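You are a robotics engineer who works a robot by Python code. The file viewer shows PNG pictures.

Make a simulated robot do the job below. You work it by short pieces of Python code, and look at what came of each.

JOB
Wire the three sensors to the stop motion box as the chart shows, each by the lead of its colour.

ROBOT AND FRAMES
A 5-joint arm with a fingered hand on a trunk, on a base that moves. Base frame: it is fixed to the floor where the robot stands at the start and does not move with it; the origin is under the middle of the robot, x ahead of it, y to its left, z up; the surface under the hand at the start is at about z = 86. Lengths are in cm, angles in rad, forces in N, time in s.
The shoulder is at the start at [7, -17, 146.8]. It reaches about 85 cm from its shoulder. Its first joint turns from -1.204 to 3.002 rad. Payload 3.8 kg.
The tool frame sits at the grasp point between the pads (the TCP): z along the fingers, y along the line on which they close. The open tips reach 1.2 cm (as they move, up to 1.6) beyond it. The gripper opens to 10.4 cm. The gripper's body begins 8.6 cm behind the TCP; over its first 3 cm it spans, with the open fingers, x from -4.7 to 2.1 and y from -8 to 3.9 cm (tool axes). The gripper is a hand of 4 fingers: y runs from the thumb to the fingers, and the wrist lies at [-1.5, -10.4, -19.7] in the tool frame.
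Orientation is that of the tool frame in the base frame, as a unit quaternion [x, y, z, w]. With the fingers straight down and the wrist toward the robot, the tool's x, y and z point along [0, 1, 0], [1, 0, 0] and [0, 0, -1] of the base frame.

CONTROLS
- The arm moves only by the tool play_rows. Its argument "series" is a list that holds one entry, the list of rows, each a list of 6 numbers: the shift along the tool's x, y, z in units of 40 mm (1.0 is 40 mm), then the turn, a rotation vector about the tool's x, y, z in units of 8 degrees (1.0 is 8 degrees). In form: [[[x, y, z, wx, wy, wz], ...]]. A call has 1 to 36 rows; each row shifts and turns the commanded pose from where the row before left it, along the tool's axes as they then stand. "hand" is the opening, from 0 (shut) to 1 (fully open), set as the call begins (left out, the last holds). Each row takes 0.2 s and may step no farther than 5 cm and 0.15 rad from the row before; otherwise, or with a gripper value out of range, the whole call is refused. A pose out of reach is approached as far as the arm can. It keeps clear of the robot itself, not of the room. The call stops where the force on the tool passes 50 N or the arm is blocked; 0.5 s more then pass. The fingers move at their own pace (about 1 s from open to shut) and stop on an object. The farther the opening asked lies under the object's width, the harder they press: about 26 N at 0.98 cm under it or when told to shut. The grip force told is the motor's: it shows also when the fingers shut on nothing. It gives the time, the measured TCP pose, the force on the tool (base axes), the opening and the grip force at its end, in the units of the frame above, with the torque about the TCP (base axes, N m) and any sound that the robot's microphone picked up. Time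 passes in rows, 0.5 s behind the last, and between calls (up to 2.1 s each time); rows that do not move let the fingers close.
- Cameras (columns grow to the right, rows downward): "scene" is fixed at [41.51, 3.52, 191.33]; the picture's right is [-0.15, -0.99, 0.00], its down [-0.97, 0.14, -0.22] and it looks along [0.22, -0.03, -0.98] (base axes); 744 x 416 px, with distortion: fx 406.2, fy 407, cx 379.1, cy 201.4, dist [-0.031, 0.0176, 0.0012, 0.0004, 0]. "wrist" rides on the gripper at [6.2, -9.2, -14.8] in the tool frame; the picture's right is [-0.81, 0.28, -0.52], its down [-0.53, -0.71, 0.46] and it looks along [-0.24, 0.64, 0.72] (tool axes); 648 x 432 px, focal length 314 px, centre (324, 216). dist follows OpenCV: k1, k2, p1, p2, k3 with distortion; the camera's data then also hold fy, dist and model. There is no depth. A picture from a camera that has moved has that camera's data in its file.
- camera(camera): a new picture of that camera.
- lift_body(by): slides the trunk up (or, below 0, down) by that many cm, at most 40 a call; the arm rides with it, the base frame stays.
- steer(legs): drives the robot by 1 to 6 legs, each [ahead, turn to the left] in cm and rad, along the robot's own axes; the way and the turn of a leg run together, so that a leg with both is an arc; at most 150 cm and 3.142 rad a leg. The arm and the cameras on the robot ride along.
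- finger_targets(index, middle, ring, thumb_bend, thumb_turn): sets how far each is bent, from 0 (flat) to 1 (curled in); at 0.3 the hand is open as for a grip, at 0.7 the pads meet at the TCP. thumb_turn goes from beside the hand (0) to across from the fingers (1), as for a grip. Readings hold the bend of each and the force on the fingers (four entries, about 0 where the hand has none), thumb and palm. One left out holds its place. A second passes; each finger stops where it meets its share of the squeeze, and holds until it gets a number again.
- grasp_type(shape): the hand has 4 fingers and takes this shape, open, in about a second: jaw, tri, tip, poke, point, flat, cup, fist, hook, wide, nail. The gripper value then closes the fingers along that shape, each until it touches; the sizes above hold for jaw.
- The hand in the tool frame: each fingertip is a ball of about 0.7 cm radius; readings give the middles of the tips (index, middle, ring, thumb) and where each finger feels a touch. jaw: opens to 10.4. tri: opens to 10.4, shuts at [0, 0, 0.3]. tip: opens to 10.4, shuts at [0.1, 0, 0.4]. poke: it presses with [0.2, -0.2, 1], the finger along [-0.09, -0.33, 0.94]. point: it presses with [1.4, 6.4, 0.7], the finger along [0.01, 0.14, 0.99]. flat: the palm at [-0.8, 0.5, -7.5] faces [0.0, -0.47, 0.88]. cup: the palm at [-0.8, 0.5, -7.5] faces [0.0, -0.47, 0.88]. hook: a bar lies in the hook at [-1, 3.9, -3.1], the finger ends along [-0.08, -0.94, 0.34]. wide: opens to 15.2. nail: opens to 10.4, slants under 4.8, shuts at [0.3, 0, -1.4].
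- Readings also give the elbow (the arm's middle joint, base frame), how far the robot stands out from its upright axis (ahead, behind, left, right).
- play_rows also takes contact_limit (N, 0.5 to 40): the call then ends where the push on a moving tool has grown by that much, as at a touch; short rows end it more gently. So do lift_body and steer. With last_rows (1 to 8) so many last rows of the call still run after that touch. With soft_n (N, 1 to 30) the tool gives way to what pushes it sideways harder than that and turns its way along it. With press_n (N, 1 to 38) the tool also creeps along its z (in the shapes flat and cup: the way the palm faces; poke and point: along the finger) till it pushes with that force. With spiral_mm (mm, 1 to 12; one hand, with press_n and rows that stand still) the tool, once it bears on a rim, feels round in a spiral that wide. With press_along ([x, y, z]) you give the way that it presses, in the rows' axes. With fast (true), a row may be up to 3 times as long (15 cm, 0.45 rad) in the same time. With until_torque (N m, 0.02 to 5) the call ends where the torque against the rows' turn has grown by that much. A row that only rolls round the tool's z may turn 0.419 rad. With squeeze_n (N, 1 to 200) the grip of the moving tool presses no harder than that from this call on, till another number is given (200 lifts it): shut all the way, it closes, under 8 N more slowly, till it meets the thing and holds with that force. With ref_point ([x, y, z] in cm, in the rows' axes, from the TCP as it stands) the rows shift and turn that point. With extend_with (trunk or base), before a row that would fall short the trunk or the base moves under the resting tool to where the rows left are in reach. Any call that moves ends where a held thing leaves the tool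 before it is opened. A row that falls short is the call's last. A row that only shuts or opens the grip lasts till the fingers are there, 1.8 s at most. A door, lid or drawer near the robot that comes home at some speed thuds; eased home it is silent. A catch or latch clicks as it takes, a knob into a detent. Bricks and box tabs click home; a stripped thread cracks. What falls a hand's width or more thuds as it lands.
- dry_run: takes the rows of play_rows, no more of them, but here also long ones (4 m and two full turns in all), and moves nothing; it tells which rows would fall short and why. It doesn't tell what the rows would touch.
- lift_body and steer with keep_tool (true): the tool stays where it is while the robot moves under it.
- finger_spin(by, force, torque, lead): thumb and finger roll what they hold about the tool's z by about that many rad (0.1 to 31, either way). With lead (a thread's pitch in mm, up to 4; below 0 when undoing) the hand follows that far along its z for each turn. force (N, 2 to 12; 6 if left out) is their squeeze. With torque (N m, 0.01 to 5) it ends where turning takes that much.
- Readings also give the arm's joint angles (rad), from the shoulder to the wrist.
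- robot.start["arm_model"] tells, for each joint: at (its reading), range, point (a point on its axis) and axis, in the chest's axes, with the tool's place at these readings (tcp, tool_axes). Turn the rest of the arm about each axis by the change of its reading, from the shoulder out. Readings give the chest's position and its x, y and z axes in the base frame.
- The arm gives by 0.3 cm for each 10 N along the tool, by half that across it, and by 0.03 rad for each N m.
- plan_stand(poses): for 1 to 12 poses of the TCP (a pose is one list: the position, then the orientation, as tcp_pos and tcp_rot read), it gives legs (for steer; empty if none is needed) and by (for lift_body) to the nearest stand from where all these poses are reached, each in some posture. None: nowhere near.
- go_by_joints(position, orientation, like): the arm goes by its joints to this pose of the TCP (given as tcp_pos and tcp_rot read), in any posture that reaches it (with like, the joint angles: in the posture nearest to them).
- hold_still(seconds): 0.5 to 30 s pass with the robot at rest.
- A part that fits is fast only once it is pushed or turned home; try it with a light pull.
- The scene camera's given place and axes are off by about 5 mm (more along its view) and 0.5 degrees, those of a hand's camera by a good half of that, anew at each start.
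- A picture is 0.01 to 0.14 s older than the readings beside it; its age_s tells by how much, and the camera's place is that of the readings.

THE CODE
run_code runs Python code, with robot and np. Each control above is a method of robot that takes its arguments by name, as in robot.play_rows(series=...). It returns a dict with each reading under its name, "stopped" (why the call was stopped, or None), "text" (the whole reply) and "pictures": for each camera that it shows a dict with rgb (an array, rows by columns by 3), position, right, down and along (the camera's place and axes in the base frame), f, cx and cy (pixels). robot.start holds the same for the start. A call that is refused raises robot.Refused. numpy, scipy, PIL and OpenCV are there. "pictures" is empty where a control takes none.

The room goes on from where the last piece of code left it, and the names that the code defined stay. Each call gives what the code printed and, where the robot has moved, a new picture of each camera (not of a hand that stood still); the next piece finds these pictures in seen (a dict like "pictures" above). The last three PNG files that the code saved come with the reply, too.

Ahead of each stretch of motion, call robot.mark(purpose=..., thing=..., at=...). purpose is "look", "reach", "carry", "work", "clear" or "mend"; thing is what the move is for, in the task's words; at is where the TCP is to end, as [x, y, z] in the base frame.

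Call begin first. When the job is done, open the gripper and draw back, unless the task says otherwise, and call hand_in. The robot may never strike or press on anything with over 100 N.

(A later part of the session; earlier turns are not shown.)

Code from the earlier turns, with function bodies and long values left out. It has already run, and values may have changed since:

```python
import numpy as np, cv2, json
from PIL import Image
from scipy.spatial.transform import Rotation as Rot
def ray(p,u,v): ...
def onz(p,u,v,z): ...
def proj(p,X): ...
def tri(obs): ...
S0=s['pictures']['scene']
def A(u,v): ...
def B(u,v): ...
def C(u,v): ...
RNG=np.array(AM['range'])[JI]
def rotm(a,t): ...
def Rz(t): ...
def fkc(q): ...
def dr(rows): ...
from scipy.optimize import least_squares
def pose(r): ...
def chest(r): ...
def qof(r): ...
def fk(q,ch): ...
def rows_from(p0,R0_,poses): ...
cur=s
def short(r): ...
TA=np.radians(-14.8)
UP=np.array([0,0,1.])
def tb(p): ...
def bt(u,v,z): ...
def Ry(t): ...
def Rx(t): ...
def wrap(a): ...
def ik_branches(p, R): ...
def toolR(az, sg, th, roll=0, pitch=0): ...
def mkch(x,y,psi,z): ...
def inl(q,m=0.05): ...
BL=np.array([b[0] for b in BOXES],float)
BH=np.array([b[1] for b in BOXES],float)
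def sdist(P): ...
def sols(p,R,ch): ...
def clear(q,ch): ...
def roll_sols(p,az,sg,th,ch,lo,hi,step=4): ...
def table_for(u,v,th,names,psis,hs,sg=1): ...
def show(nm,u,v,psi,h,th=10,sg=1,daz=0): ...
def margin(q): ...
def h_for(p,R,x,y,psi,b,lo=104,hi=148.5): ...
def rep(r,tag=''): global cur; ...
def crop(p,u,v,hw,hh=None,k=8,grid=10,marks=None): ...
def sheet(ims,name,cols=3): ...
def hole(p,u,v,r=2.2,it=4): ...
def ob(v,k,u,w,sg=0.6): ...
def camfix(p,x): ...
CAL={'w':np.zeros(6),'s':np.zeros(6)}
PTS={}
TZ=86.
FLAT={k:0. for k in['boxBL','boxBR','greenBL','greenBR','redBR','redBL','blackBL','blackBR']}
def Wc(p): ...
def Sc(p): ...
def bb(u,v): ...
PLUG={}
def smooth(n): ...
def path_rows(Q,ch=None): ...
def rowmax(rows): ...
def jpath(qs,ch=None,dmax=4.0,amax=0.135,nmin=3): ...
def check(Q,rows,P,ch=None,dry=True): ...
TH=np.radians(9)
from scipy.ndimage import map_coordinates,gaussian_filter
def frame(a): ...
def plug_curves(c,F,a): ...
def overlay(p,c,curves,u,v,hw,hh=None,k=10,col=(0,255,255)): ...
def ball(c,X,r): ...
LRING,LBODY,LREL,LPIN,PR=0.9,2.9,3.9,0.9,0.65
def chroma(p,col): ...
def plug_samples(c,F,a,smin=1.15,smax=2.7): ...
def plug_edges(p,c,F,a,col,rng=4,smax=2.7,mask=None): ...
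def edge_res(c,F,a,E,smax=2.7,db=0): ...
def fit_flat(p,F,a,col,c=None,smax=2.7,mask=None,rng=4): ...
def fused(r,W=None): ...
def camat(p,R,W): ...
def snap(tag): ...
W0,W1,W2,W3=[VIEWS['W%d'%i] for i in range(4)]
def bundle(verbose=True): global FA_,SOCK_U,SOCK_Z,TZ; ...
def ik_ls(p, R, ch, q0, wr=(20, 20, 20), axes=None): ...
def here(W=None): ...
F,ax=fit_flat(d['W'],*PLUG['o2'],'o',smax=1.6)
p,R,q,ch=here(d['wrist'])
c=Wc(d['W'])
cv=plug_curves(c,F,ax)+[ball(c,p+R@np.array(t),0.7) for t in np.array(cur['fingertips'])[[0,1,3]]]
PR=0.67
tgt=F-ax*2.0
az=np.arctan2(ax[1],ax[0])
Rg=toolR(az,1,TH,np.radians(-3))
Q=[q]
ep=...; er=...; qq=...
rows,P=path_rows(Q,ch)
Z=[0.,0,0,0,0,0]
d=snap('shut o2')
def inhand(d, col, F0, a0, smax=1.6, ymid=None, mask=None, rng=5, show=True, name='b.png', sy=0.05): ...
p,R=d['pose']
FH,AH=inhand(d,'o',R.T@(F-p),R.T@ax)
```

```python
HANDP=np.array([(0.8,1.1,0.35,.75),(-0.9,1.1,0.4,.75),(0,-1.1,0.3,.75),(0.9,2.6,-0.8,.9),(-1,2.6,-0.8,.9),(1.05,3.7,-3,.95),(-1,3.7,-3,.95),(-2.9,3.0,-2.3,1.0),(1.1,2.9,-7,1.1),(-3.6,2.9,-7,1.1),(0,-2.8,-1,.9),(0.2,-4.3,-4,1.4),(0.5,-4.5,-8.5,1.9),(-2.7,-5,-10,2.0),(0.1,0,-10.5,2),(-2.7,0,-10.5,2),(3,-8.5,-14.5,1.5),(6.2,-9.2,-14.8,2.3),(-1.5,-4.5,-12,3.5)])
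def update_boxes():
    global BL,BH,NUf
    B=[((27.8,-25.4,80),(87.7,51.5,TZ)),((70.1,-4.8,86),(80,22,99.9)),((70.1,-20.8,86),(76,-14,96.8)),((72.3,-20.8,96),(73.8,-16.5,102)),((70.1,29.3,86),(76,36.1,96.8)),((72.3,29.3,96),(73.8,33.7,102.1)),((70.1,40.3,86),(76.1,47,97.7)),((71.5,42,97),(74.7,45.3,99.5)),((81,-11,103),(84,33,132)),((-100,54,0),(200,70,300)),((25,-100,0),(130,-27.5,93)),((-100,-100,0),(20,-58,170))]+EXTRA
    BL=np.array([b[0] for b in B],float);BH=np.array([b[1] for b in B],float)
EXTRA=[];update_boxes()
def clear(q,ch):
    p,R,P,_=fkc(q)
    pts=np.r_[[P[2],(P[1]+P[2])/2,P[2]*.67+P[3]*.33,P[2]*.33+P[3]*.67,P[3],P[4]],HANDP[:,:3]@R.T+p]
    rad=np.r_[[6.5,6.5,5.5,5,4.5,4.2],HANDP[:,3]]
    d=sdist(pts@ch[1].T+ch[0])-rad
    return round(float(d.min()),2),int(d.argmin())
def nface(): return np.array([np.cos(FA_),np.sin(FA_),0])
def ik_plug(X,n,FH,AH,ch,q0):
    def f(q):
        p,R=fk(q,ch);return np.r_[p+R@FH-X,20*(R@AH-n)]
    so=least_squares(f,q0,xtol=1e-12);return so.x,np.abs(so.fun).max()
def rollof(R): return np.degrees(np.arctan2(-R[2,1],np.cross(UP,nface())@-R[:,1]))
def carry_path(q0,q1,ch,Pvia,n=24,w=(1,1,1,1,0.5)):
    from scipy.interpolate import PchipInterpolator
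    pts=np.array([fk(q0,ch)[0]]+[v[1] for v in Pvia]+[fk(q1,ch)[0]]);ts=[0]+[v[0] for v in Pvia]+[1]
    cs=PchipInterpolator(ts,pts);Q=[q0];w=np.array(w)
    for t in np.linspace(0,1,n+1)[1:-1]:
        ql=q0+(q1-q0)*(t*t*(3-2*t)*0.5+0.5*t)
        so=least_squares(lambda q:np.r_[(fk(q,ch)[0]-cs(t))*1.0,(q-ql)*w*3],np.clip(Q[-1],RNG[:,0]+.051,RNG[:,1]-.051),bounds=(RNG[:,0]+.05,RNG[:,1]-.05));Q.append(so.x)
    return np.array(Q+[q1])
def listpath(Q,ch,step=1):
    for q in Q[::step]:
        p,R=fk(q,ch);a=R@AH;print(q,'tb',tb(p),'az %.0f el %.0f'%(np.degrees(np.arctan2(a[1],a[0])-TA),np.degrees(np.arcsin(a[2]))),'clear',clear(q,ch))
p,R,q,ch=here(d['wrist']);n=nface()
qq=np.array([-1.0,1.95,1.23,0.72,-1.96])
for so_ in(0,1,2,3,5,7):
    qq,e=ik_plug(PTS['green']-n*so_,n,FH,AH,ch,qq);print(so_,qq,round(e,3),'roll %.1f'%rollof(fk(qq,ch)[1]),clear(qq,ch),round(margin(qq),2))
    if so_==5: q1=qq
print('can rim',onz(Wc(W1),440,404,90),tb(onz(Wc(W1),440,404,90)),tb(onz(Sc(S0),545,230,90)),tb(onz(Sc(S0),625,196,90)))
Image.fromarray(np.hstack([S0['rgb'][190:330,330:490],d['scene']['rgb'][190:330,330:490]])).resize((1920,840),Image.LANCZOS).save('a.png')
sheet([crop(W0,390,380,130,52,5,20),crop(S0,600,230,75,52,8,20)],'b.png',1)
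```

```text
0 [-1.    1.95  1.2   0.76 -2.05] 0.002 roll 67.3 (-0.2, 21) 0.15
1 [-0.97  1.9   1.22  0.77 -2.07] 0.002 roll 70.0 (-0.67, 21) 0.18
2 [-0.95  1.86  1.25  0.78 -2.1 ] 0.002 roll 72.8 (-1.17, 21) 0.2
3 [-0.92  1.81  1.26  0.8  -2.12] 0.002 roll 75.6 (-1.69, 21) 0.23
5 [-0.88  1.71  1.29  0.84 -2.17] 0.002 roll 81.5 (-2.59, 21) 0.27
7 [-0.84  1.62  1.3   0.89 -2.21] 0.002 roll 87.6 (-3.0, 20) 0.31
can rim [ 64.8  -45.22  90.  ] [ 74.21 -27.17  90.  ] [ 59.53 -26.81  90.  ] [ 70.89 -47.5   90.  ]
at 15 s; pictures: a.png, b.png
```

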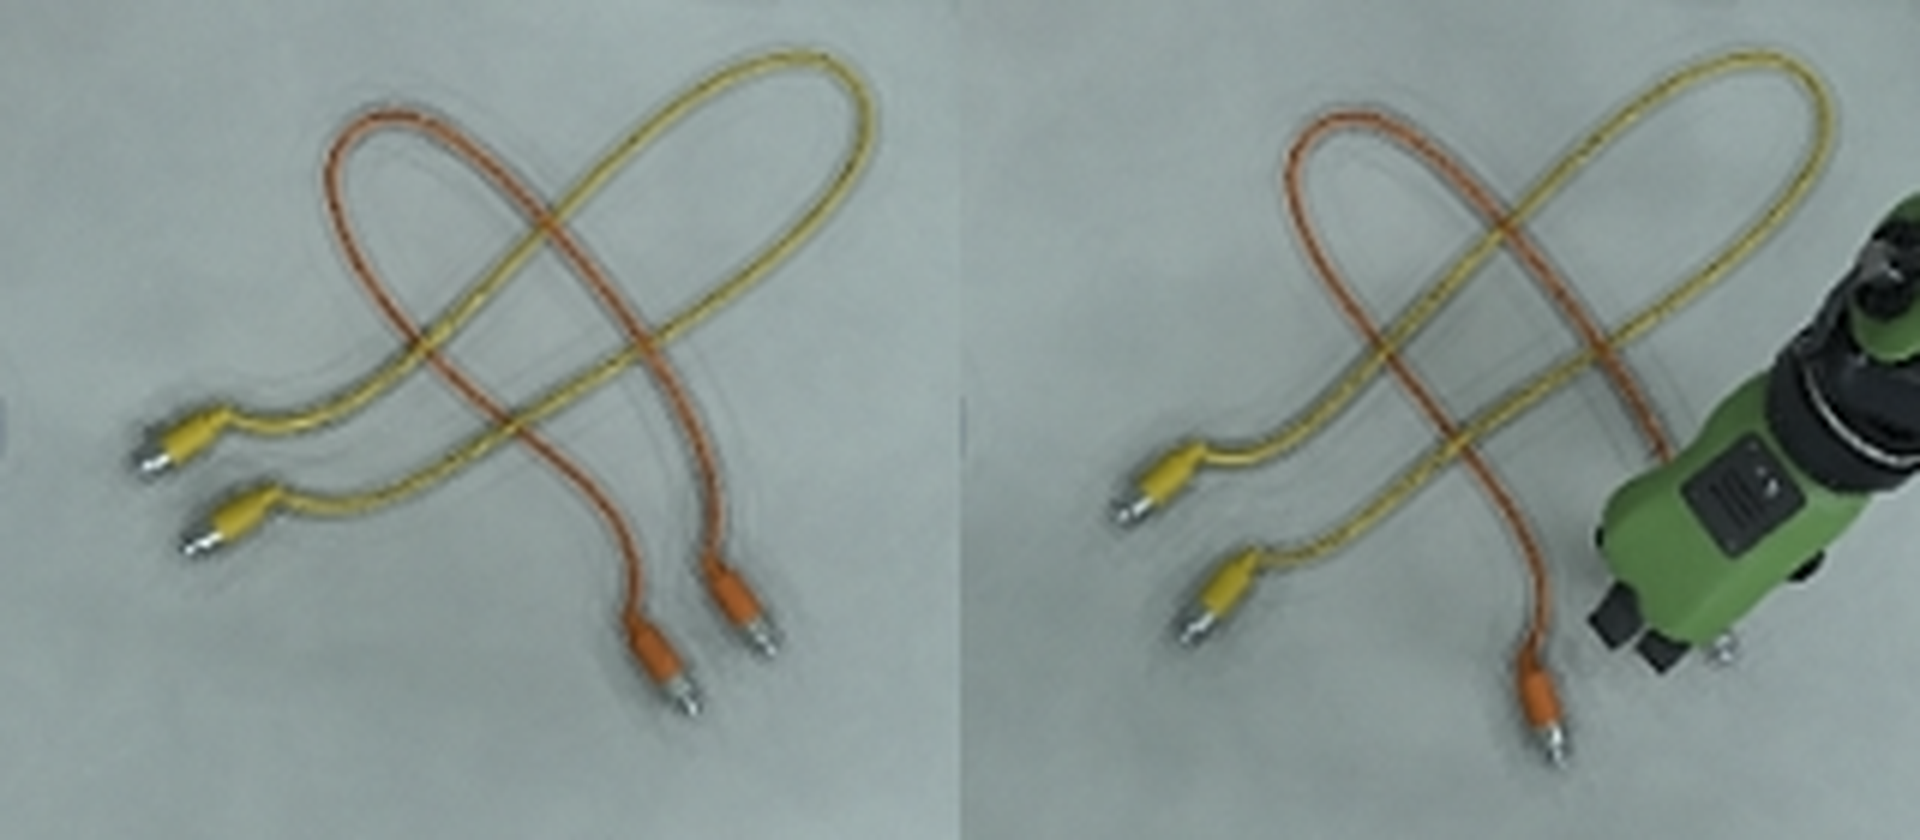

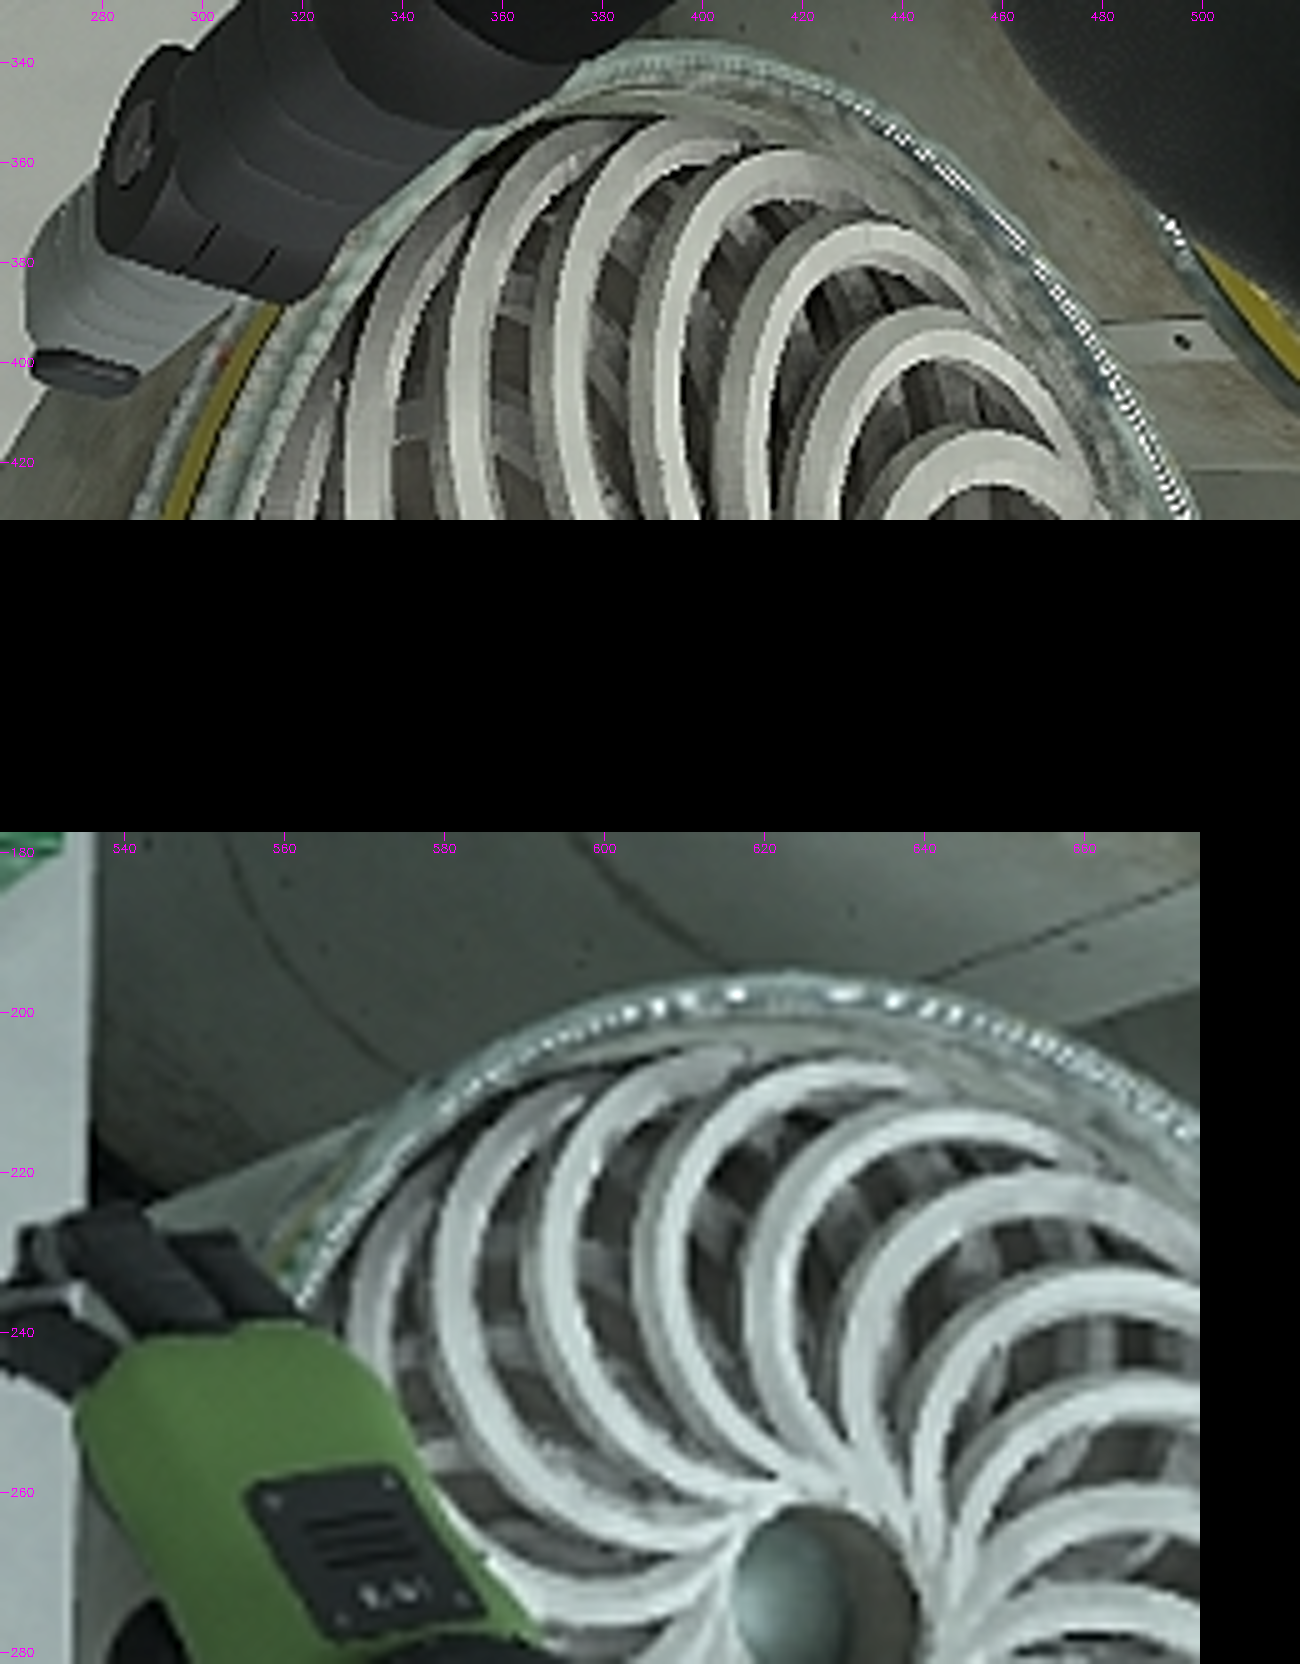

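```python
wp=[(395,336),(430,346.5),(460,370),(485,403),(499,430),(356,353)];sp=[(624,194.8),(660,206.5),(590,202.5),(570,221),(696,240),(703,275)]
def f(x): return [np.linalg.norm(onz(c_,*uv,x[2])[:2]-x[:2])-x[3] for c_,L in((Wc(W0),wp),(Sc(S0),sp[:4])) for uv in L]
so=least_squares(f,[37,-59,90,20]);print(so.x,tb(so.x[:3]),so.fun)
print(tri([(Wc(W0),496,396),(Sc(S0),659.5,191.8)]))
```

```text
[ 37.39 -60.6   90.08  19.36] [ 51.63 -49.03  90.08] [ 0.12 -0.25 -0.22  0.05  0.24 -0.11  0.26 -0.31  0.27 -0.05]
(array([ 55.17, -73.67,  90.8 ]), [1.19, 1.19])
at 15 s; pictures: none, as the robot has not moved
```

```python
def update_boxes():
    global BL,BH
    B=[((27.8,-25.4,80),(87.7,51.5,TZ)),((70.1,-4.8,86),(80,22,99.9)),((70.1,-20.8,86),(76,-14,96.8)),((72.3,-20.8,96),(73.8,-16.5,102)),((70.1,29.3,86),(76,36.1,96.8)),((72.3,29.3,96),(73.8,33.7,102.1)),((70.1,40.3,86),(76.1,47,97.7)),((71.5,42,97),(74.7,45.3,99.5)),((81,-11,103),(84,33,132)),((-100,54,0),(200,70,300)),((-100,-100,0),(20,-58,170))]+EXTRA
    BL=np.array([b[0] for b in B],float);BH=np.array([b[1] for b in B],float)
def sdist(P):
    T=tb(P);D=np.maximum(BL-T[:,None,:],T[:,None,:]-BH);d=(np.linalg.norm(np.maximum(D,0),axis=2)+np.minimum(D.max(2),0)).min(1)
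    for cu,cv,r_ in((51.6,-49,20),(95,-66,22)):
        E=np.stack([np.hypot(T[:,0]-cu,T[:,1]-cv)-r_,T[:,2]-92],1);d=np.minimum(d,np.linalg.norm(np.maximum(E,0),axis=1)+np.minimum(E.max(1),0))
    return d
update_boxes()
for dh in(2,3,4):
    ch2=(ch[0]+[0,0,dh],ch[1]);qq=np.array([-1.0,1.95,1.23,0.72,-1.96])
    for so_ in(-0.3,1,3,5):
        qq,e=ik_plug(PTS['green']-n*so_,n,FH,AH,ch2,qq);print(dh,so_,qq,round(e,3),'roll %.1f'%rollof(fk(qq,ch2)[1]),clear(qq,ch2),round(margin(qq),2))
ch2=(ch[0]+[0,0,3],ch[1]);q1,e=ik_plug(PTS['green']-n*5+UP*0.5,n,FH,AH,ch2,qq)
p0=fk(q,ch2)[0];p1=fk(q1,ch2)[0]
Qc=carry_path(q,q1,ch2,[(0.25,p0*.85+p1*.15+UP*2.5),(0.7,p0*.3+p1*.7+UP*2.5)],n=26);listpath(Qc,ch2,2)
rows,P=path_rows(Qc,ch2);check(Qc,rows,P,ch2)
```

```text
2 -0.3 [-1.06  2.    1.2   0.69 -2.03] 0.002 roll 62.5 (-0.02, 9) 0.09
2 1 [-1.03  1.95  1.24  0.7  -2.06] 0.002 roll 65.6 (1.28, 9) 0.12
2 3 [-0.98  1.86  1.28  0.71 -2.12] 0.002 roll 70.8 (1.38, 12) 0.17
2 5 [-0.94  1.76  1.32  0.75 -2.17] 0.002 roll 76.3 (0.63, 21) 0.21
3 -0.3 [-1.09  2.02  1.21  0.66 -2.02] 0.002 roll 60.4 (-0.02, 9) 0.06
3 1 [-1.06  1.97  1.25  0.66 -2.06] 0.002 roll 63.5 (1.28, 9) 0.09
3 3 [-1.01  1.88  1.3   0.67 -2.11] 0.002 roll 68.4 (1.58, 12) 0.14
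3 5 [-0.97  1.79  1.33  0.7  -2.17] 0.002 roll 73.7 (0.97, 21) 0.18
4 -0.3 [-1.12  2.05  1.21  0.63 -2.01] 0.002 roll 58.4 (-0.02, 9) 0.03
4 1 [-1.09  1.99  1.26  0.62 -2.05] 0.002 roll 61.3 (1.28, 9) 0.06
4 3 [-1.04  1.91  1.31  0.63 -2.1 ] 0.002 roll 66.0 (1.78, 12) 0.11
4 5 [-1.    1.82  1.34  0.65 -2.16] 0.002 roll 71.0 (1.36, 21) 0.15
[-1.02  2.33  1.9   0.68  0.86] tb [42.45 -4.94 90.41] az -144 el 2 clear (3.03, 7)
[-1.    2.27  1.85  0.77  0.82] tb [43.17 -5.32 91.42] az -143 el 0 clear (4.1, 8)
[-0.98  2.21  1.8   0.87  0.72] tb [44.11 -5.85 92.31] az -141 el -3 clear (4.91, 8)
[-0.96  2.15  1.75  0.95  0.57] tb [45.24 -6.53 92.86] az -138 el -10 clear (5.41, 8)
[-0.95  2.08  1.69  1.03  0.36] tb [46.63 -7.37 93.05] az -134 el -20 clear (5.58, 8)
[-0.95  2.    1.63  1.1   0.07] tb [48.44 -8.49 93.19] az -129 el -35 clear (5.8, 8)
[-0.95  1.91  1.55  1.15 -0.34] tb [50.52 -9.79 93.3 ] az -114 el -54 clear (4.57, 23)
[-0.95  1.83  1.49  1.15 -0.85] tb [ 52.7  -11.19  93.4 ] az -62 el -67 clear (3.24, 23)
[-0.94  1.78  1.44  1.1  -1.26] tb [ 54.83 -12.58  93.49] az -21 el -54 clear (3.97, 11)
[-0.93  1.76  1.4   1.04 -1.56] tb [ 56.73 -13.84  93.55] az -10 el -38 clear (3.21, 11)
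[-0.93  1.74  1.37  0.98 -1.79] tb [ 58.41 -14.96  93.42] az -5 el -25 clear (2.82, 11)
[-0.93  1.74  1.35  0.9  -1.96] tb [ 60.   -16.03  92.97] az -2 el -14 clear (2.37, 20)
[-0.94  1.75  1.33  0.81 -2.09] tb [ 61.51 -17.06  92.32] az -1 el -6 clear (1.6, 21)
[-0.95  1.78  1.32  0.72 -2.17] tb [ 62.94 -18.04  91.57] az 0 el -0 clear (1.07, 21)
rows 26 max [1.3  0.24] min clear (1.07, 21) min margin 0.13 tcp z min 90.4
every row is in reach
at 18 s; pictures: scene, wrist
```

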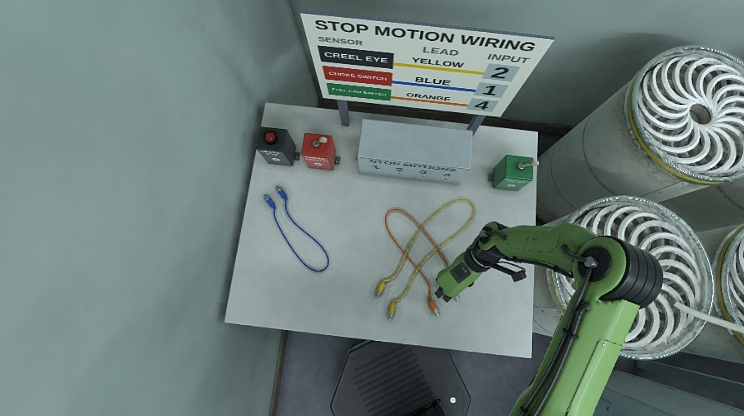

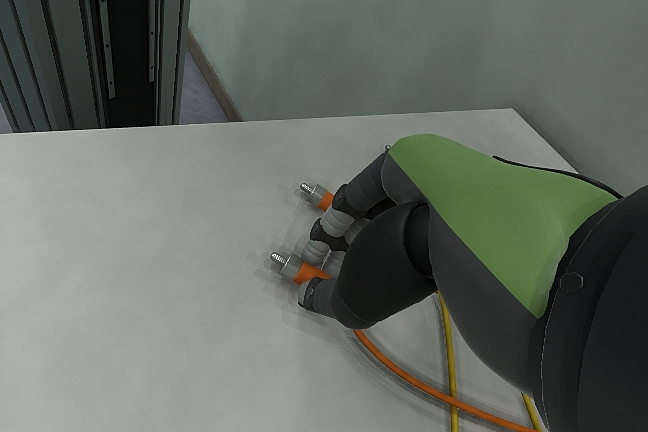

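```python
def retime(Qd,ch,dmax=3.5,amax=0.135,nmin=4,ease=0.45):
    from scipy.interpolate import CubicSpline
    Qd=np.array(Qd);cs=CubicSpline(np.linspace(0,1,len(Qd)),Qd,bc_type='natural');tt=np.linspace(0,1,200);D=cs(tt)
    r=np.array(path_rows(D,ch)[0]);m=np.maximum(np.linalg.norm(r[:,:3],axis=1)*4/dmax,np.linalg.norm(r[:,3:],axis=1)*np.radians(8)/amax)+1e-6;M=np.r_[0,np.cumsum(m)]
    for n_ in range(max(nmin,int(M[-1])),90):
        w=np.ones(n_);k=min(2,n_//3)
        for i in range(k): w[i]=w[-1-i]=ease+(1-ease)*i/k
        S=np.r_[0,np.cumsum(w)]/w.sum()*M[-1];Q=cs(np.interp(S,M,tt));rows,P=path_rows(Q,ch);d_,a_=rowmax(rows)
        if d_<=dmax*1.02 and a_<=amax*1.02: return Q,rows,P
q1,e=ik_plug(PTS['green']-n*5+UP*0.8,n,FH,AH,ch2,qq);p1=fk(q1,ch2)[0]
Qc=carry_path(q,q1,ch2,[(0.25,p0*.85+p1*.15+UP*2.8),(0.7,p0*.3+p1*.7+UP*2.8)],n=26)
Q,rows,P=retime(Qc,ch2);check(Q,rows,P,ch2,dry=False)
robot.mark(purpose='carry',thing='orange lead plug to the full can switch',at=[float(x) for x in p1])
r=rep(robot.lift_body(by=3.0),'lift')
if r['stopped'] is None and r['finger_gap']>0.5:
    r=rep(robot.play_rows(series=[rows]),'carry')
d=snap('pre green');FH,AH=inhand(d,'o',FH,AH);print(r.get('touch'))
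```

```text
rows 25 max [1.61 0.14] min clear (1.15, 21) min margin 0.13 tcp z min 90.4
lift | stop: None | t 19.7 | tcp [39.83, -15.61, 90.3] tb [42.5  -4.92 90.3 ] | F [0.6, -1.0, -0.2] M [0.02, -0.03, -0.02] | gap 0.65 grip 15.0
   q [-1.02  2.33  1.9   0.67  0.86] chest [0.03, -0.07, 125.33] xyh [-0.03, 0.07, 0.296] out [45.2, 27.2, 30.9, 49.1] tips [[0.76, 1.07, 0.35], [-0.94, 1.08, 0.45], [-2.53, -0.39, -6.63], [-0.12, -1.1, 0.3]] ff [4.5, 8.5, 0.0, 0.0, 13.2, 0.1]
   extra {'touch': [[0.77, 0.66, 0.62], [-0.91, 0.75, 0.49], None, [-0.12, -0.52, 0.51]]}
carry | stop: None | t 25.5 | tcp [56.16, -33.63, 91.82] tb [ 62.89 -18.17  91.82] | F [-0.4, 0.0, -0.9] M [0.04, -0.02, -0.04] | gap 0.65 grip 15.1
   q [-0.95  1.77  1.32  0.73 -2.17] chest [0.02, -0.06, 125.55] xyh [-0.03, 0.07, 0.296] out [45.8, 27.2, 30.9, 65.6] tips [[0.84, 0.98, 0.41], [-0.94, 1.08, 0.45], [-2.53, -0.39, -6.63], [0.02, -1.11, 0.3]] ff [4.8, 7.9, 0.0, 0.1, 12.5, 0.0]
   extra {'touch': [[0.9, 0.6, 0.62], [-0.92, 0.59, 0.5], None, [-0.09, -0.51, 0.46]], "joints allow a turn about the tool's z of": [0.0, 0.0]}
  in hand F [1.97 0.01 1.1 ] a [0.99 0.03 0.15] yaw 1.5 pitch 8.5 n 25 cost 9.5 db -0.45 dist [1.12 1.16 1.18] stations [1.2  2.95 2.08]
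[[0.9, 0.6, 0.62], [-0.92, 0.59, 0.5], None, [-0.09, -0.51, 0.46]]
at 27 s; pictures: scene, wrist, b.png
```

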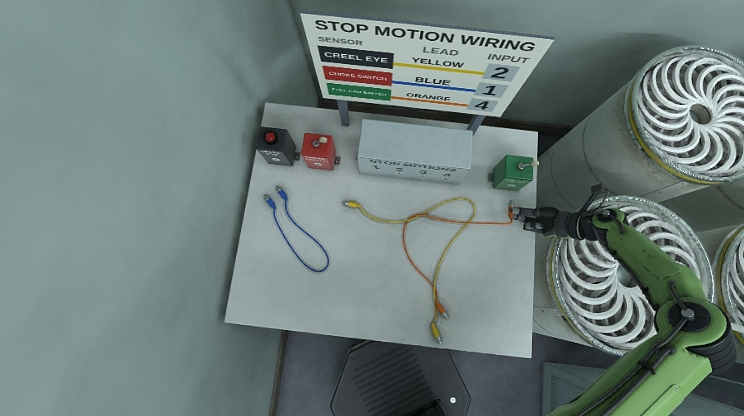

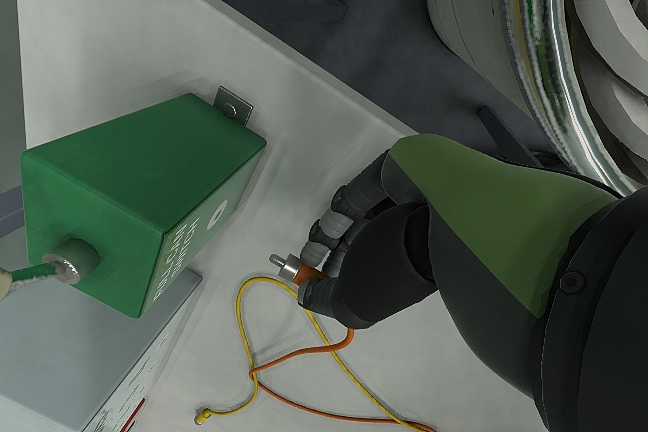

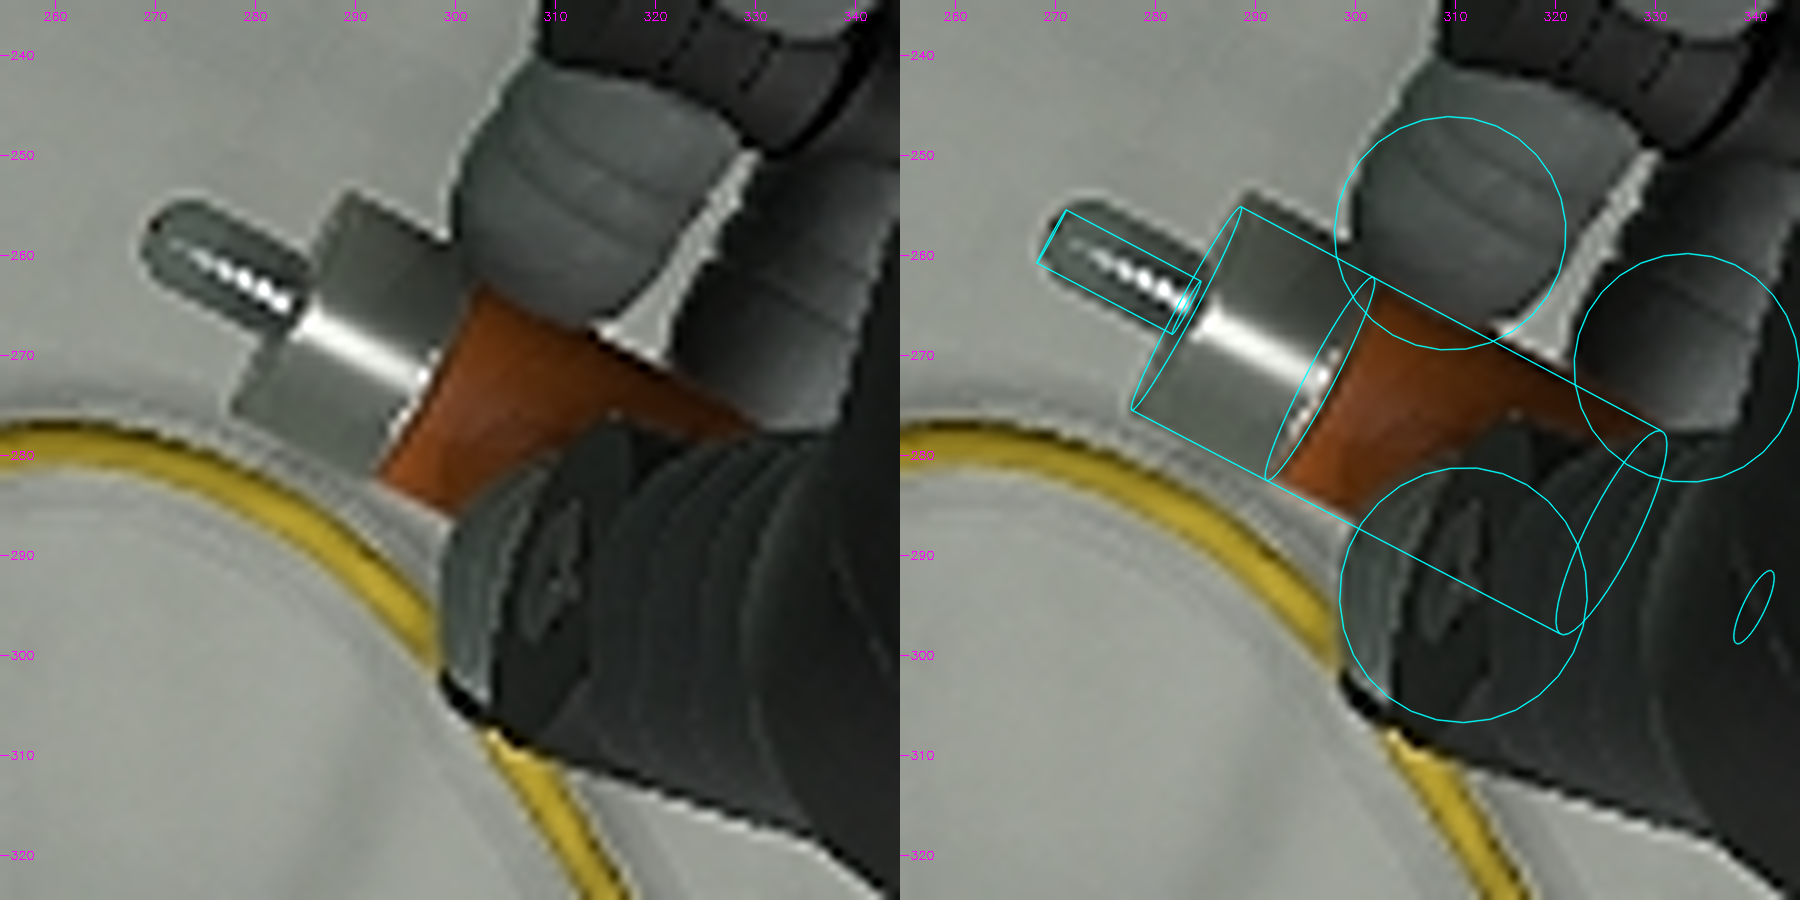

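```python
RPIN=0.22;LPIN=0.95
def held_samples(c,F,a):
    v=c['position']-F;e=v-a*(v@a);dd=np.linalg.norm(e);e/=dd;n_=np.cross(a,e);S=[];ca=PR/dd
    up=n_ if n_[1]>0 else -n_   # side of the fingers
    for s_ in(0.15,0.3,0.45,0.6): S.append((F-a*s_+PR*(up+e*ca),a,up))
    for s_ in(0.15,0.3,0.45,0.6,0.75,1.05,1.2,1.3): S.append((F-a*s_+PR*(-up+e*ca),a,-up))
    for s_ in(1.9,2.0,2.1): S.append((F-a*s_+PR*(up+e*ca),a,up))
    for s_ in(0.2,0.35,0.5,0.65):
        for sg in(1,-1): S.append((F+a*s_+RPIN*sg*up,a,sg*up))
    for t in np.radians([-45,0,45]):
        w=np.cos(t)*a+np.sin(t)*up;S.append((F+a*(LPIN-RPIN)+RPIN*w,-np.sin(t)*a+np.cos(t)*up,w))
    for t in np.radians(np.linspace(-58,58,7)):
        w=np.cos(t)*e+np.sin(t)*n_;S.append((F-a*LRING+PR*w,np.cross(a,w),a))
    return S
def held_edges(p,c,F,a,col,rng):
    im=p['rgb'].astype(float);E=[];S=held_samples(c,F,a);m=chroma(p,col)
    for i,(X,tg,out) in enumerate(S):
        x0,x1,x2=proj(c,[X,X+0.01*tg,X+0.01*out]);t=(x1-x0)/np.linalg.norm(x1-x0);nn=np.array([-t[1],t[0]]);nn*=np.sign(nn@(x2-x0))
        ss=np.arange(-rng-.75,rng+.76,0.125);ch_=[m] if i>=len(S)-7 else [im[...,0],im[...,1],im[...,2]]
        pr=np.array([np.mean([map_coordinates(g,[x0[1]+ss*nn[1]+k*t[1],x0[0]+ss*nn[0]+k*t[0]],order=1) for k in(-1,0,1)],0) for g in ch_])
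        g=np.linalg.norm(pr[:,12:]-pr[:,:-12],axis=0);j=int(g.argmax())
        if g[j]<14 or j in(0,len(g)-1): continue
        w=np.clip(g-0.8*g[j],0,None)*(abs(np.arange(len(g))-j)<8);E.append((i,x0+nn*(w@ss[6:-6]/w.sum()),nn))
    return E
def inhand(d,col,F0,a0,rng=2.5,name='b.png',sy=0.06,r=None):
    r=r or cur;W=d['wrist'];c=camfix(camat(np.zeros(3),np.eye(3),W),CAL['w']);T=np.array(r['fingertips'])[[0,1,3]]
    mk=lambda x:(x[:3],np.array([1,x[3],x[4]])/np.linalg.norm([1,x[3],x[4]]))
    x=np.r_[F0,a0[1]/a0[0],a0[2]/a0[0],0,1.16]
    def dist(F,a): return np.linalg.norm(np.cross(T-F,a),axis=1)
    for rg in(rng,1.6,1.3):
        E=held_edges(W,c,*mk(x),col,rg)
        def f(x):
            S=held_samples(c,*mk(x));P=proj(c,[S[e[0]][0] for e in E])
            return np.r_[[((P[k]-e[1])@e[2]+(x[5] if e[0]<26 else 0))/0.3 for k,e in enumerate(E)],x[5]/0.15,(dist(*mk(x))-x[6])/sy,(x[6]-1.17)/0.1]
        so=least_squares(f,x,loss='cauchy',f_scale=1.5);x=so.x
    F,a=mk(x);print('  in hand F',F,'tip',F+a*LPIN,'yaw %.1f pitch %.1f'%(np.degrees(np.arctan(x[3])),np.degrees(np.arctan(x[4]))),'n',len(E),'cost %.1f db %.2f'%(so.cost,x[5]),'dist',dist(F,a),'stations',(F-T)@a)
    if name:
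        cv=plug_curves(c,F,a);sheet([crop(W,300,280,45,45,10,marks=[e[1] for e in E]),overlay(W,c,cv,300,280,45,45,10)],name)
    return F,a
FH,AH=inhand(d,'o',FH+[0.02,0.08,-0.05],AH)
def ring(c,X,r_=1.0,n=None):
    a,e1,e2=frame(nface());t=np.linspace(0,2*np.pi,40);return proj(c,X+r_*(np.outer(np.cos(t),e1)+np.outer(np.sin(t),e2)))
c=Wc(d['W']);u,v=proj(c,PTS['green'])[0];print(u,v)
sheet([crop(d['W'],u,v,25,25,16),overlay(d['W'],c,[ring(c,PTS['green']),ring(c,PTS['green'],0.3)],u,v,25,25,16)],'a.png')
Image.fromarray(crop(d['W'],150,205,140,125,6,20,marks=proj(c,[PTS[k] for k in PTS if k.startswith('green') or k.startswith('box')]))).save('c.png')
```

```text
in hand F [1.92 0.1  1.16] tip [2.85 0.16 1.33] yaw 3.6 pitch 10.7 n 30 cost 10.7 db 0.69 dist [1.1  1.18 1.19] stations [1.15 2.88 2.1 ]
215.86654252777447 212.57100983104007
at 27 s; pictures: b.png, a.png, c.png
```

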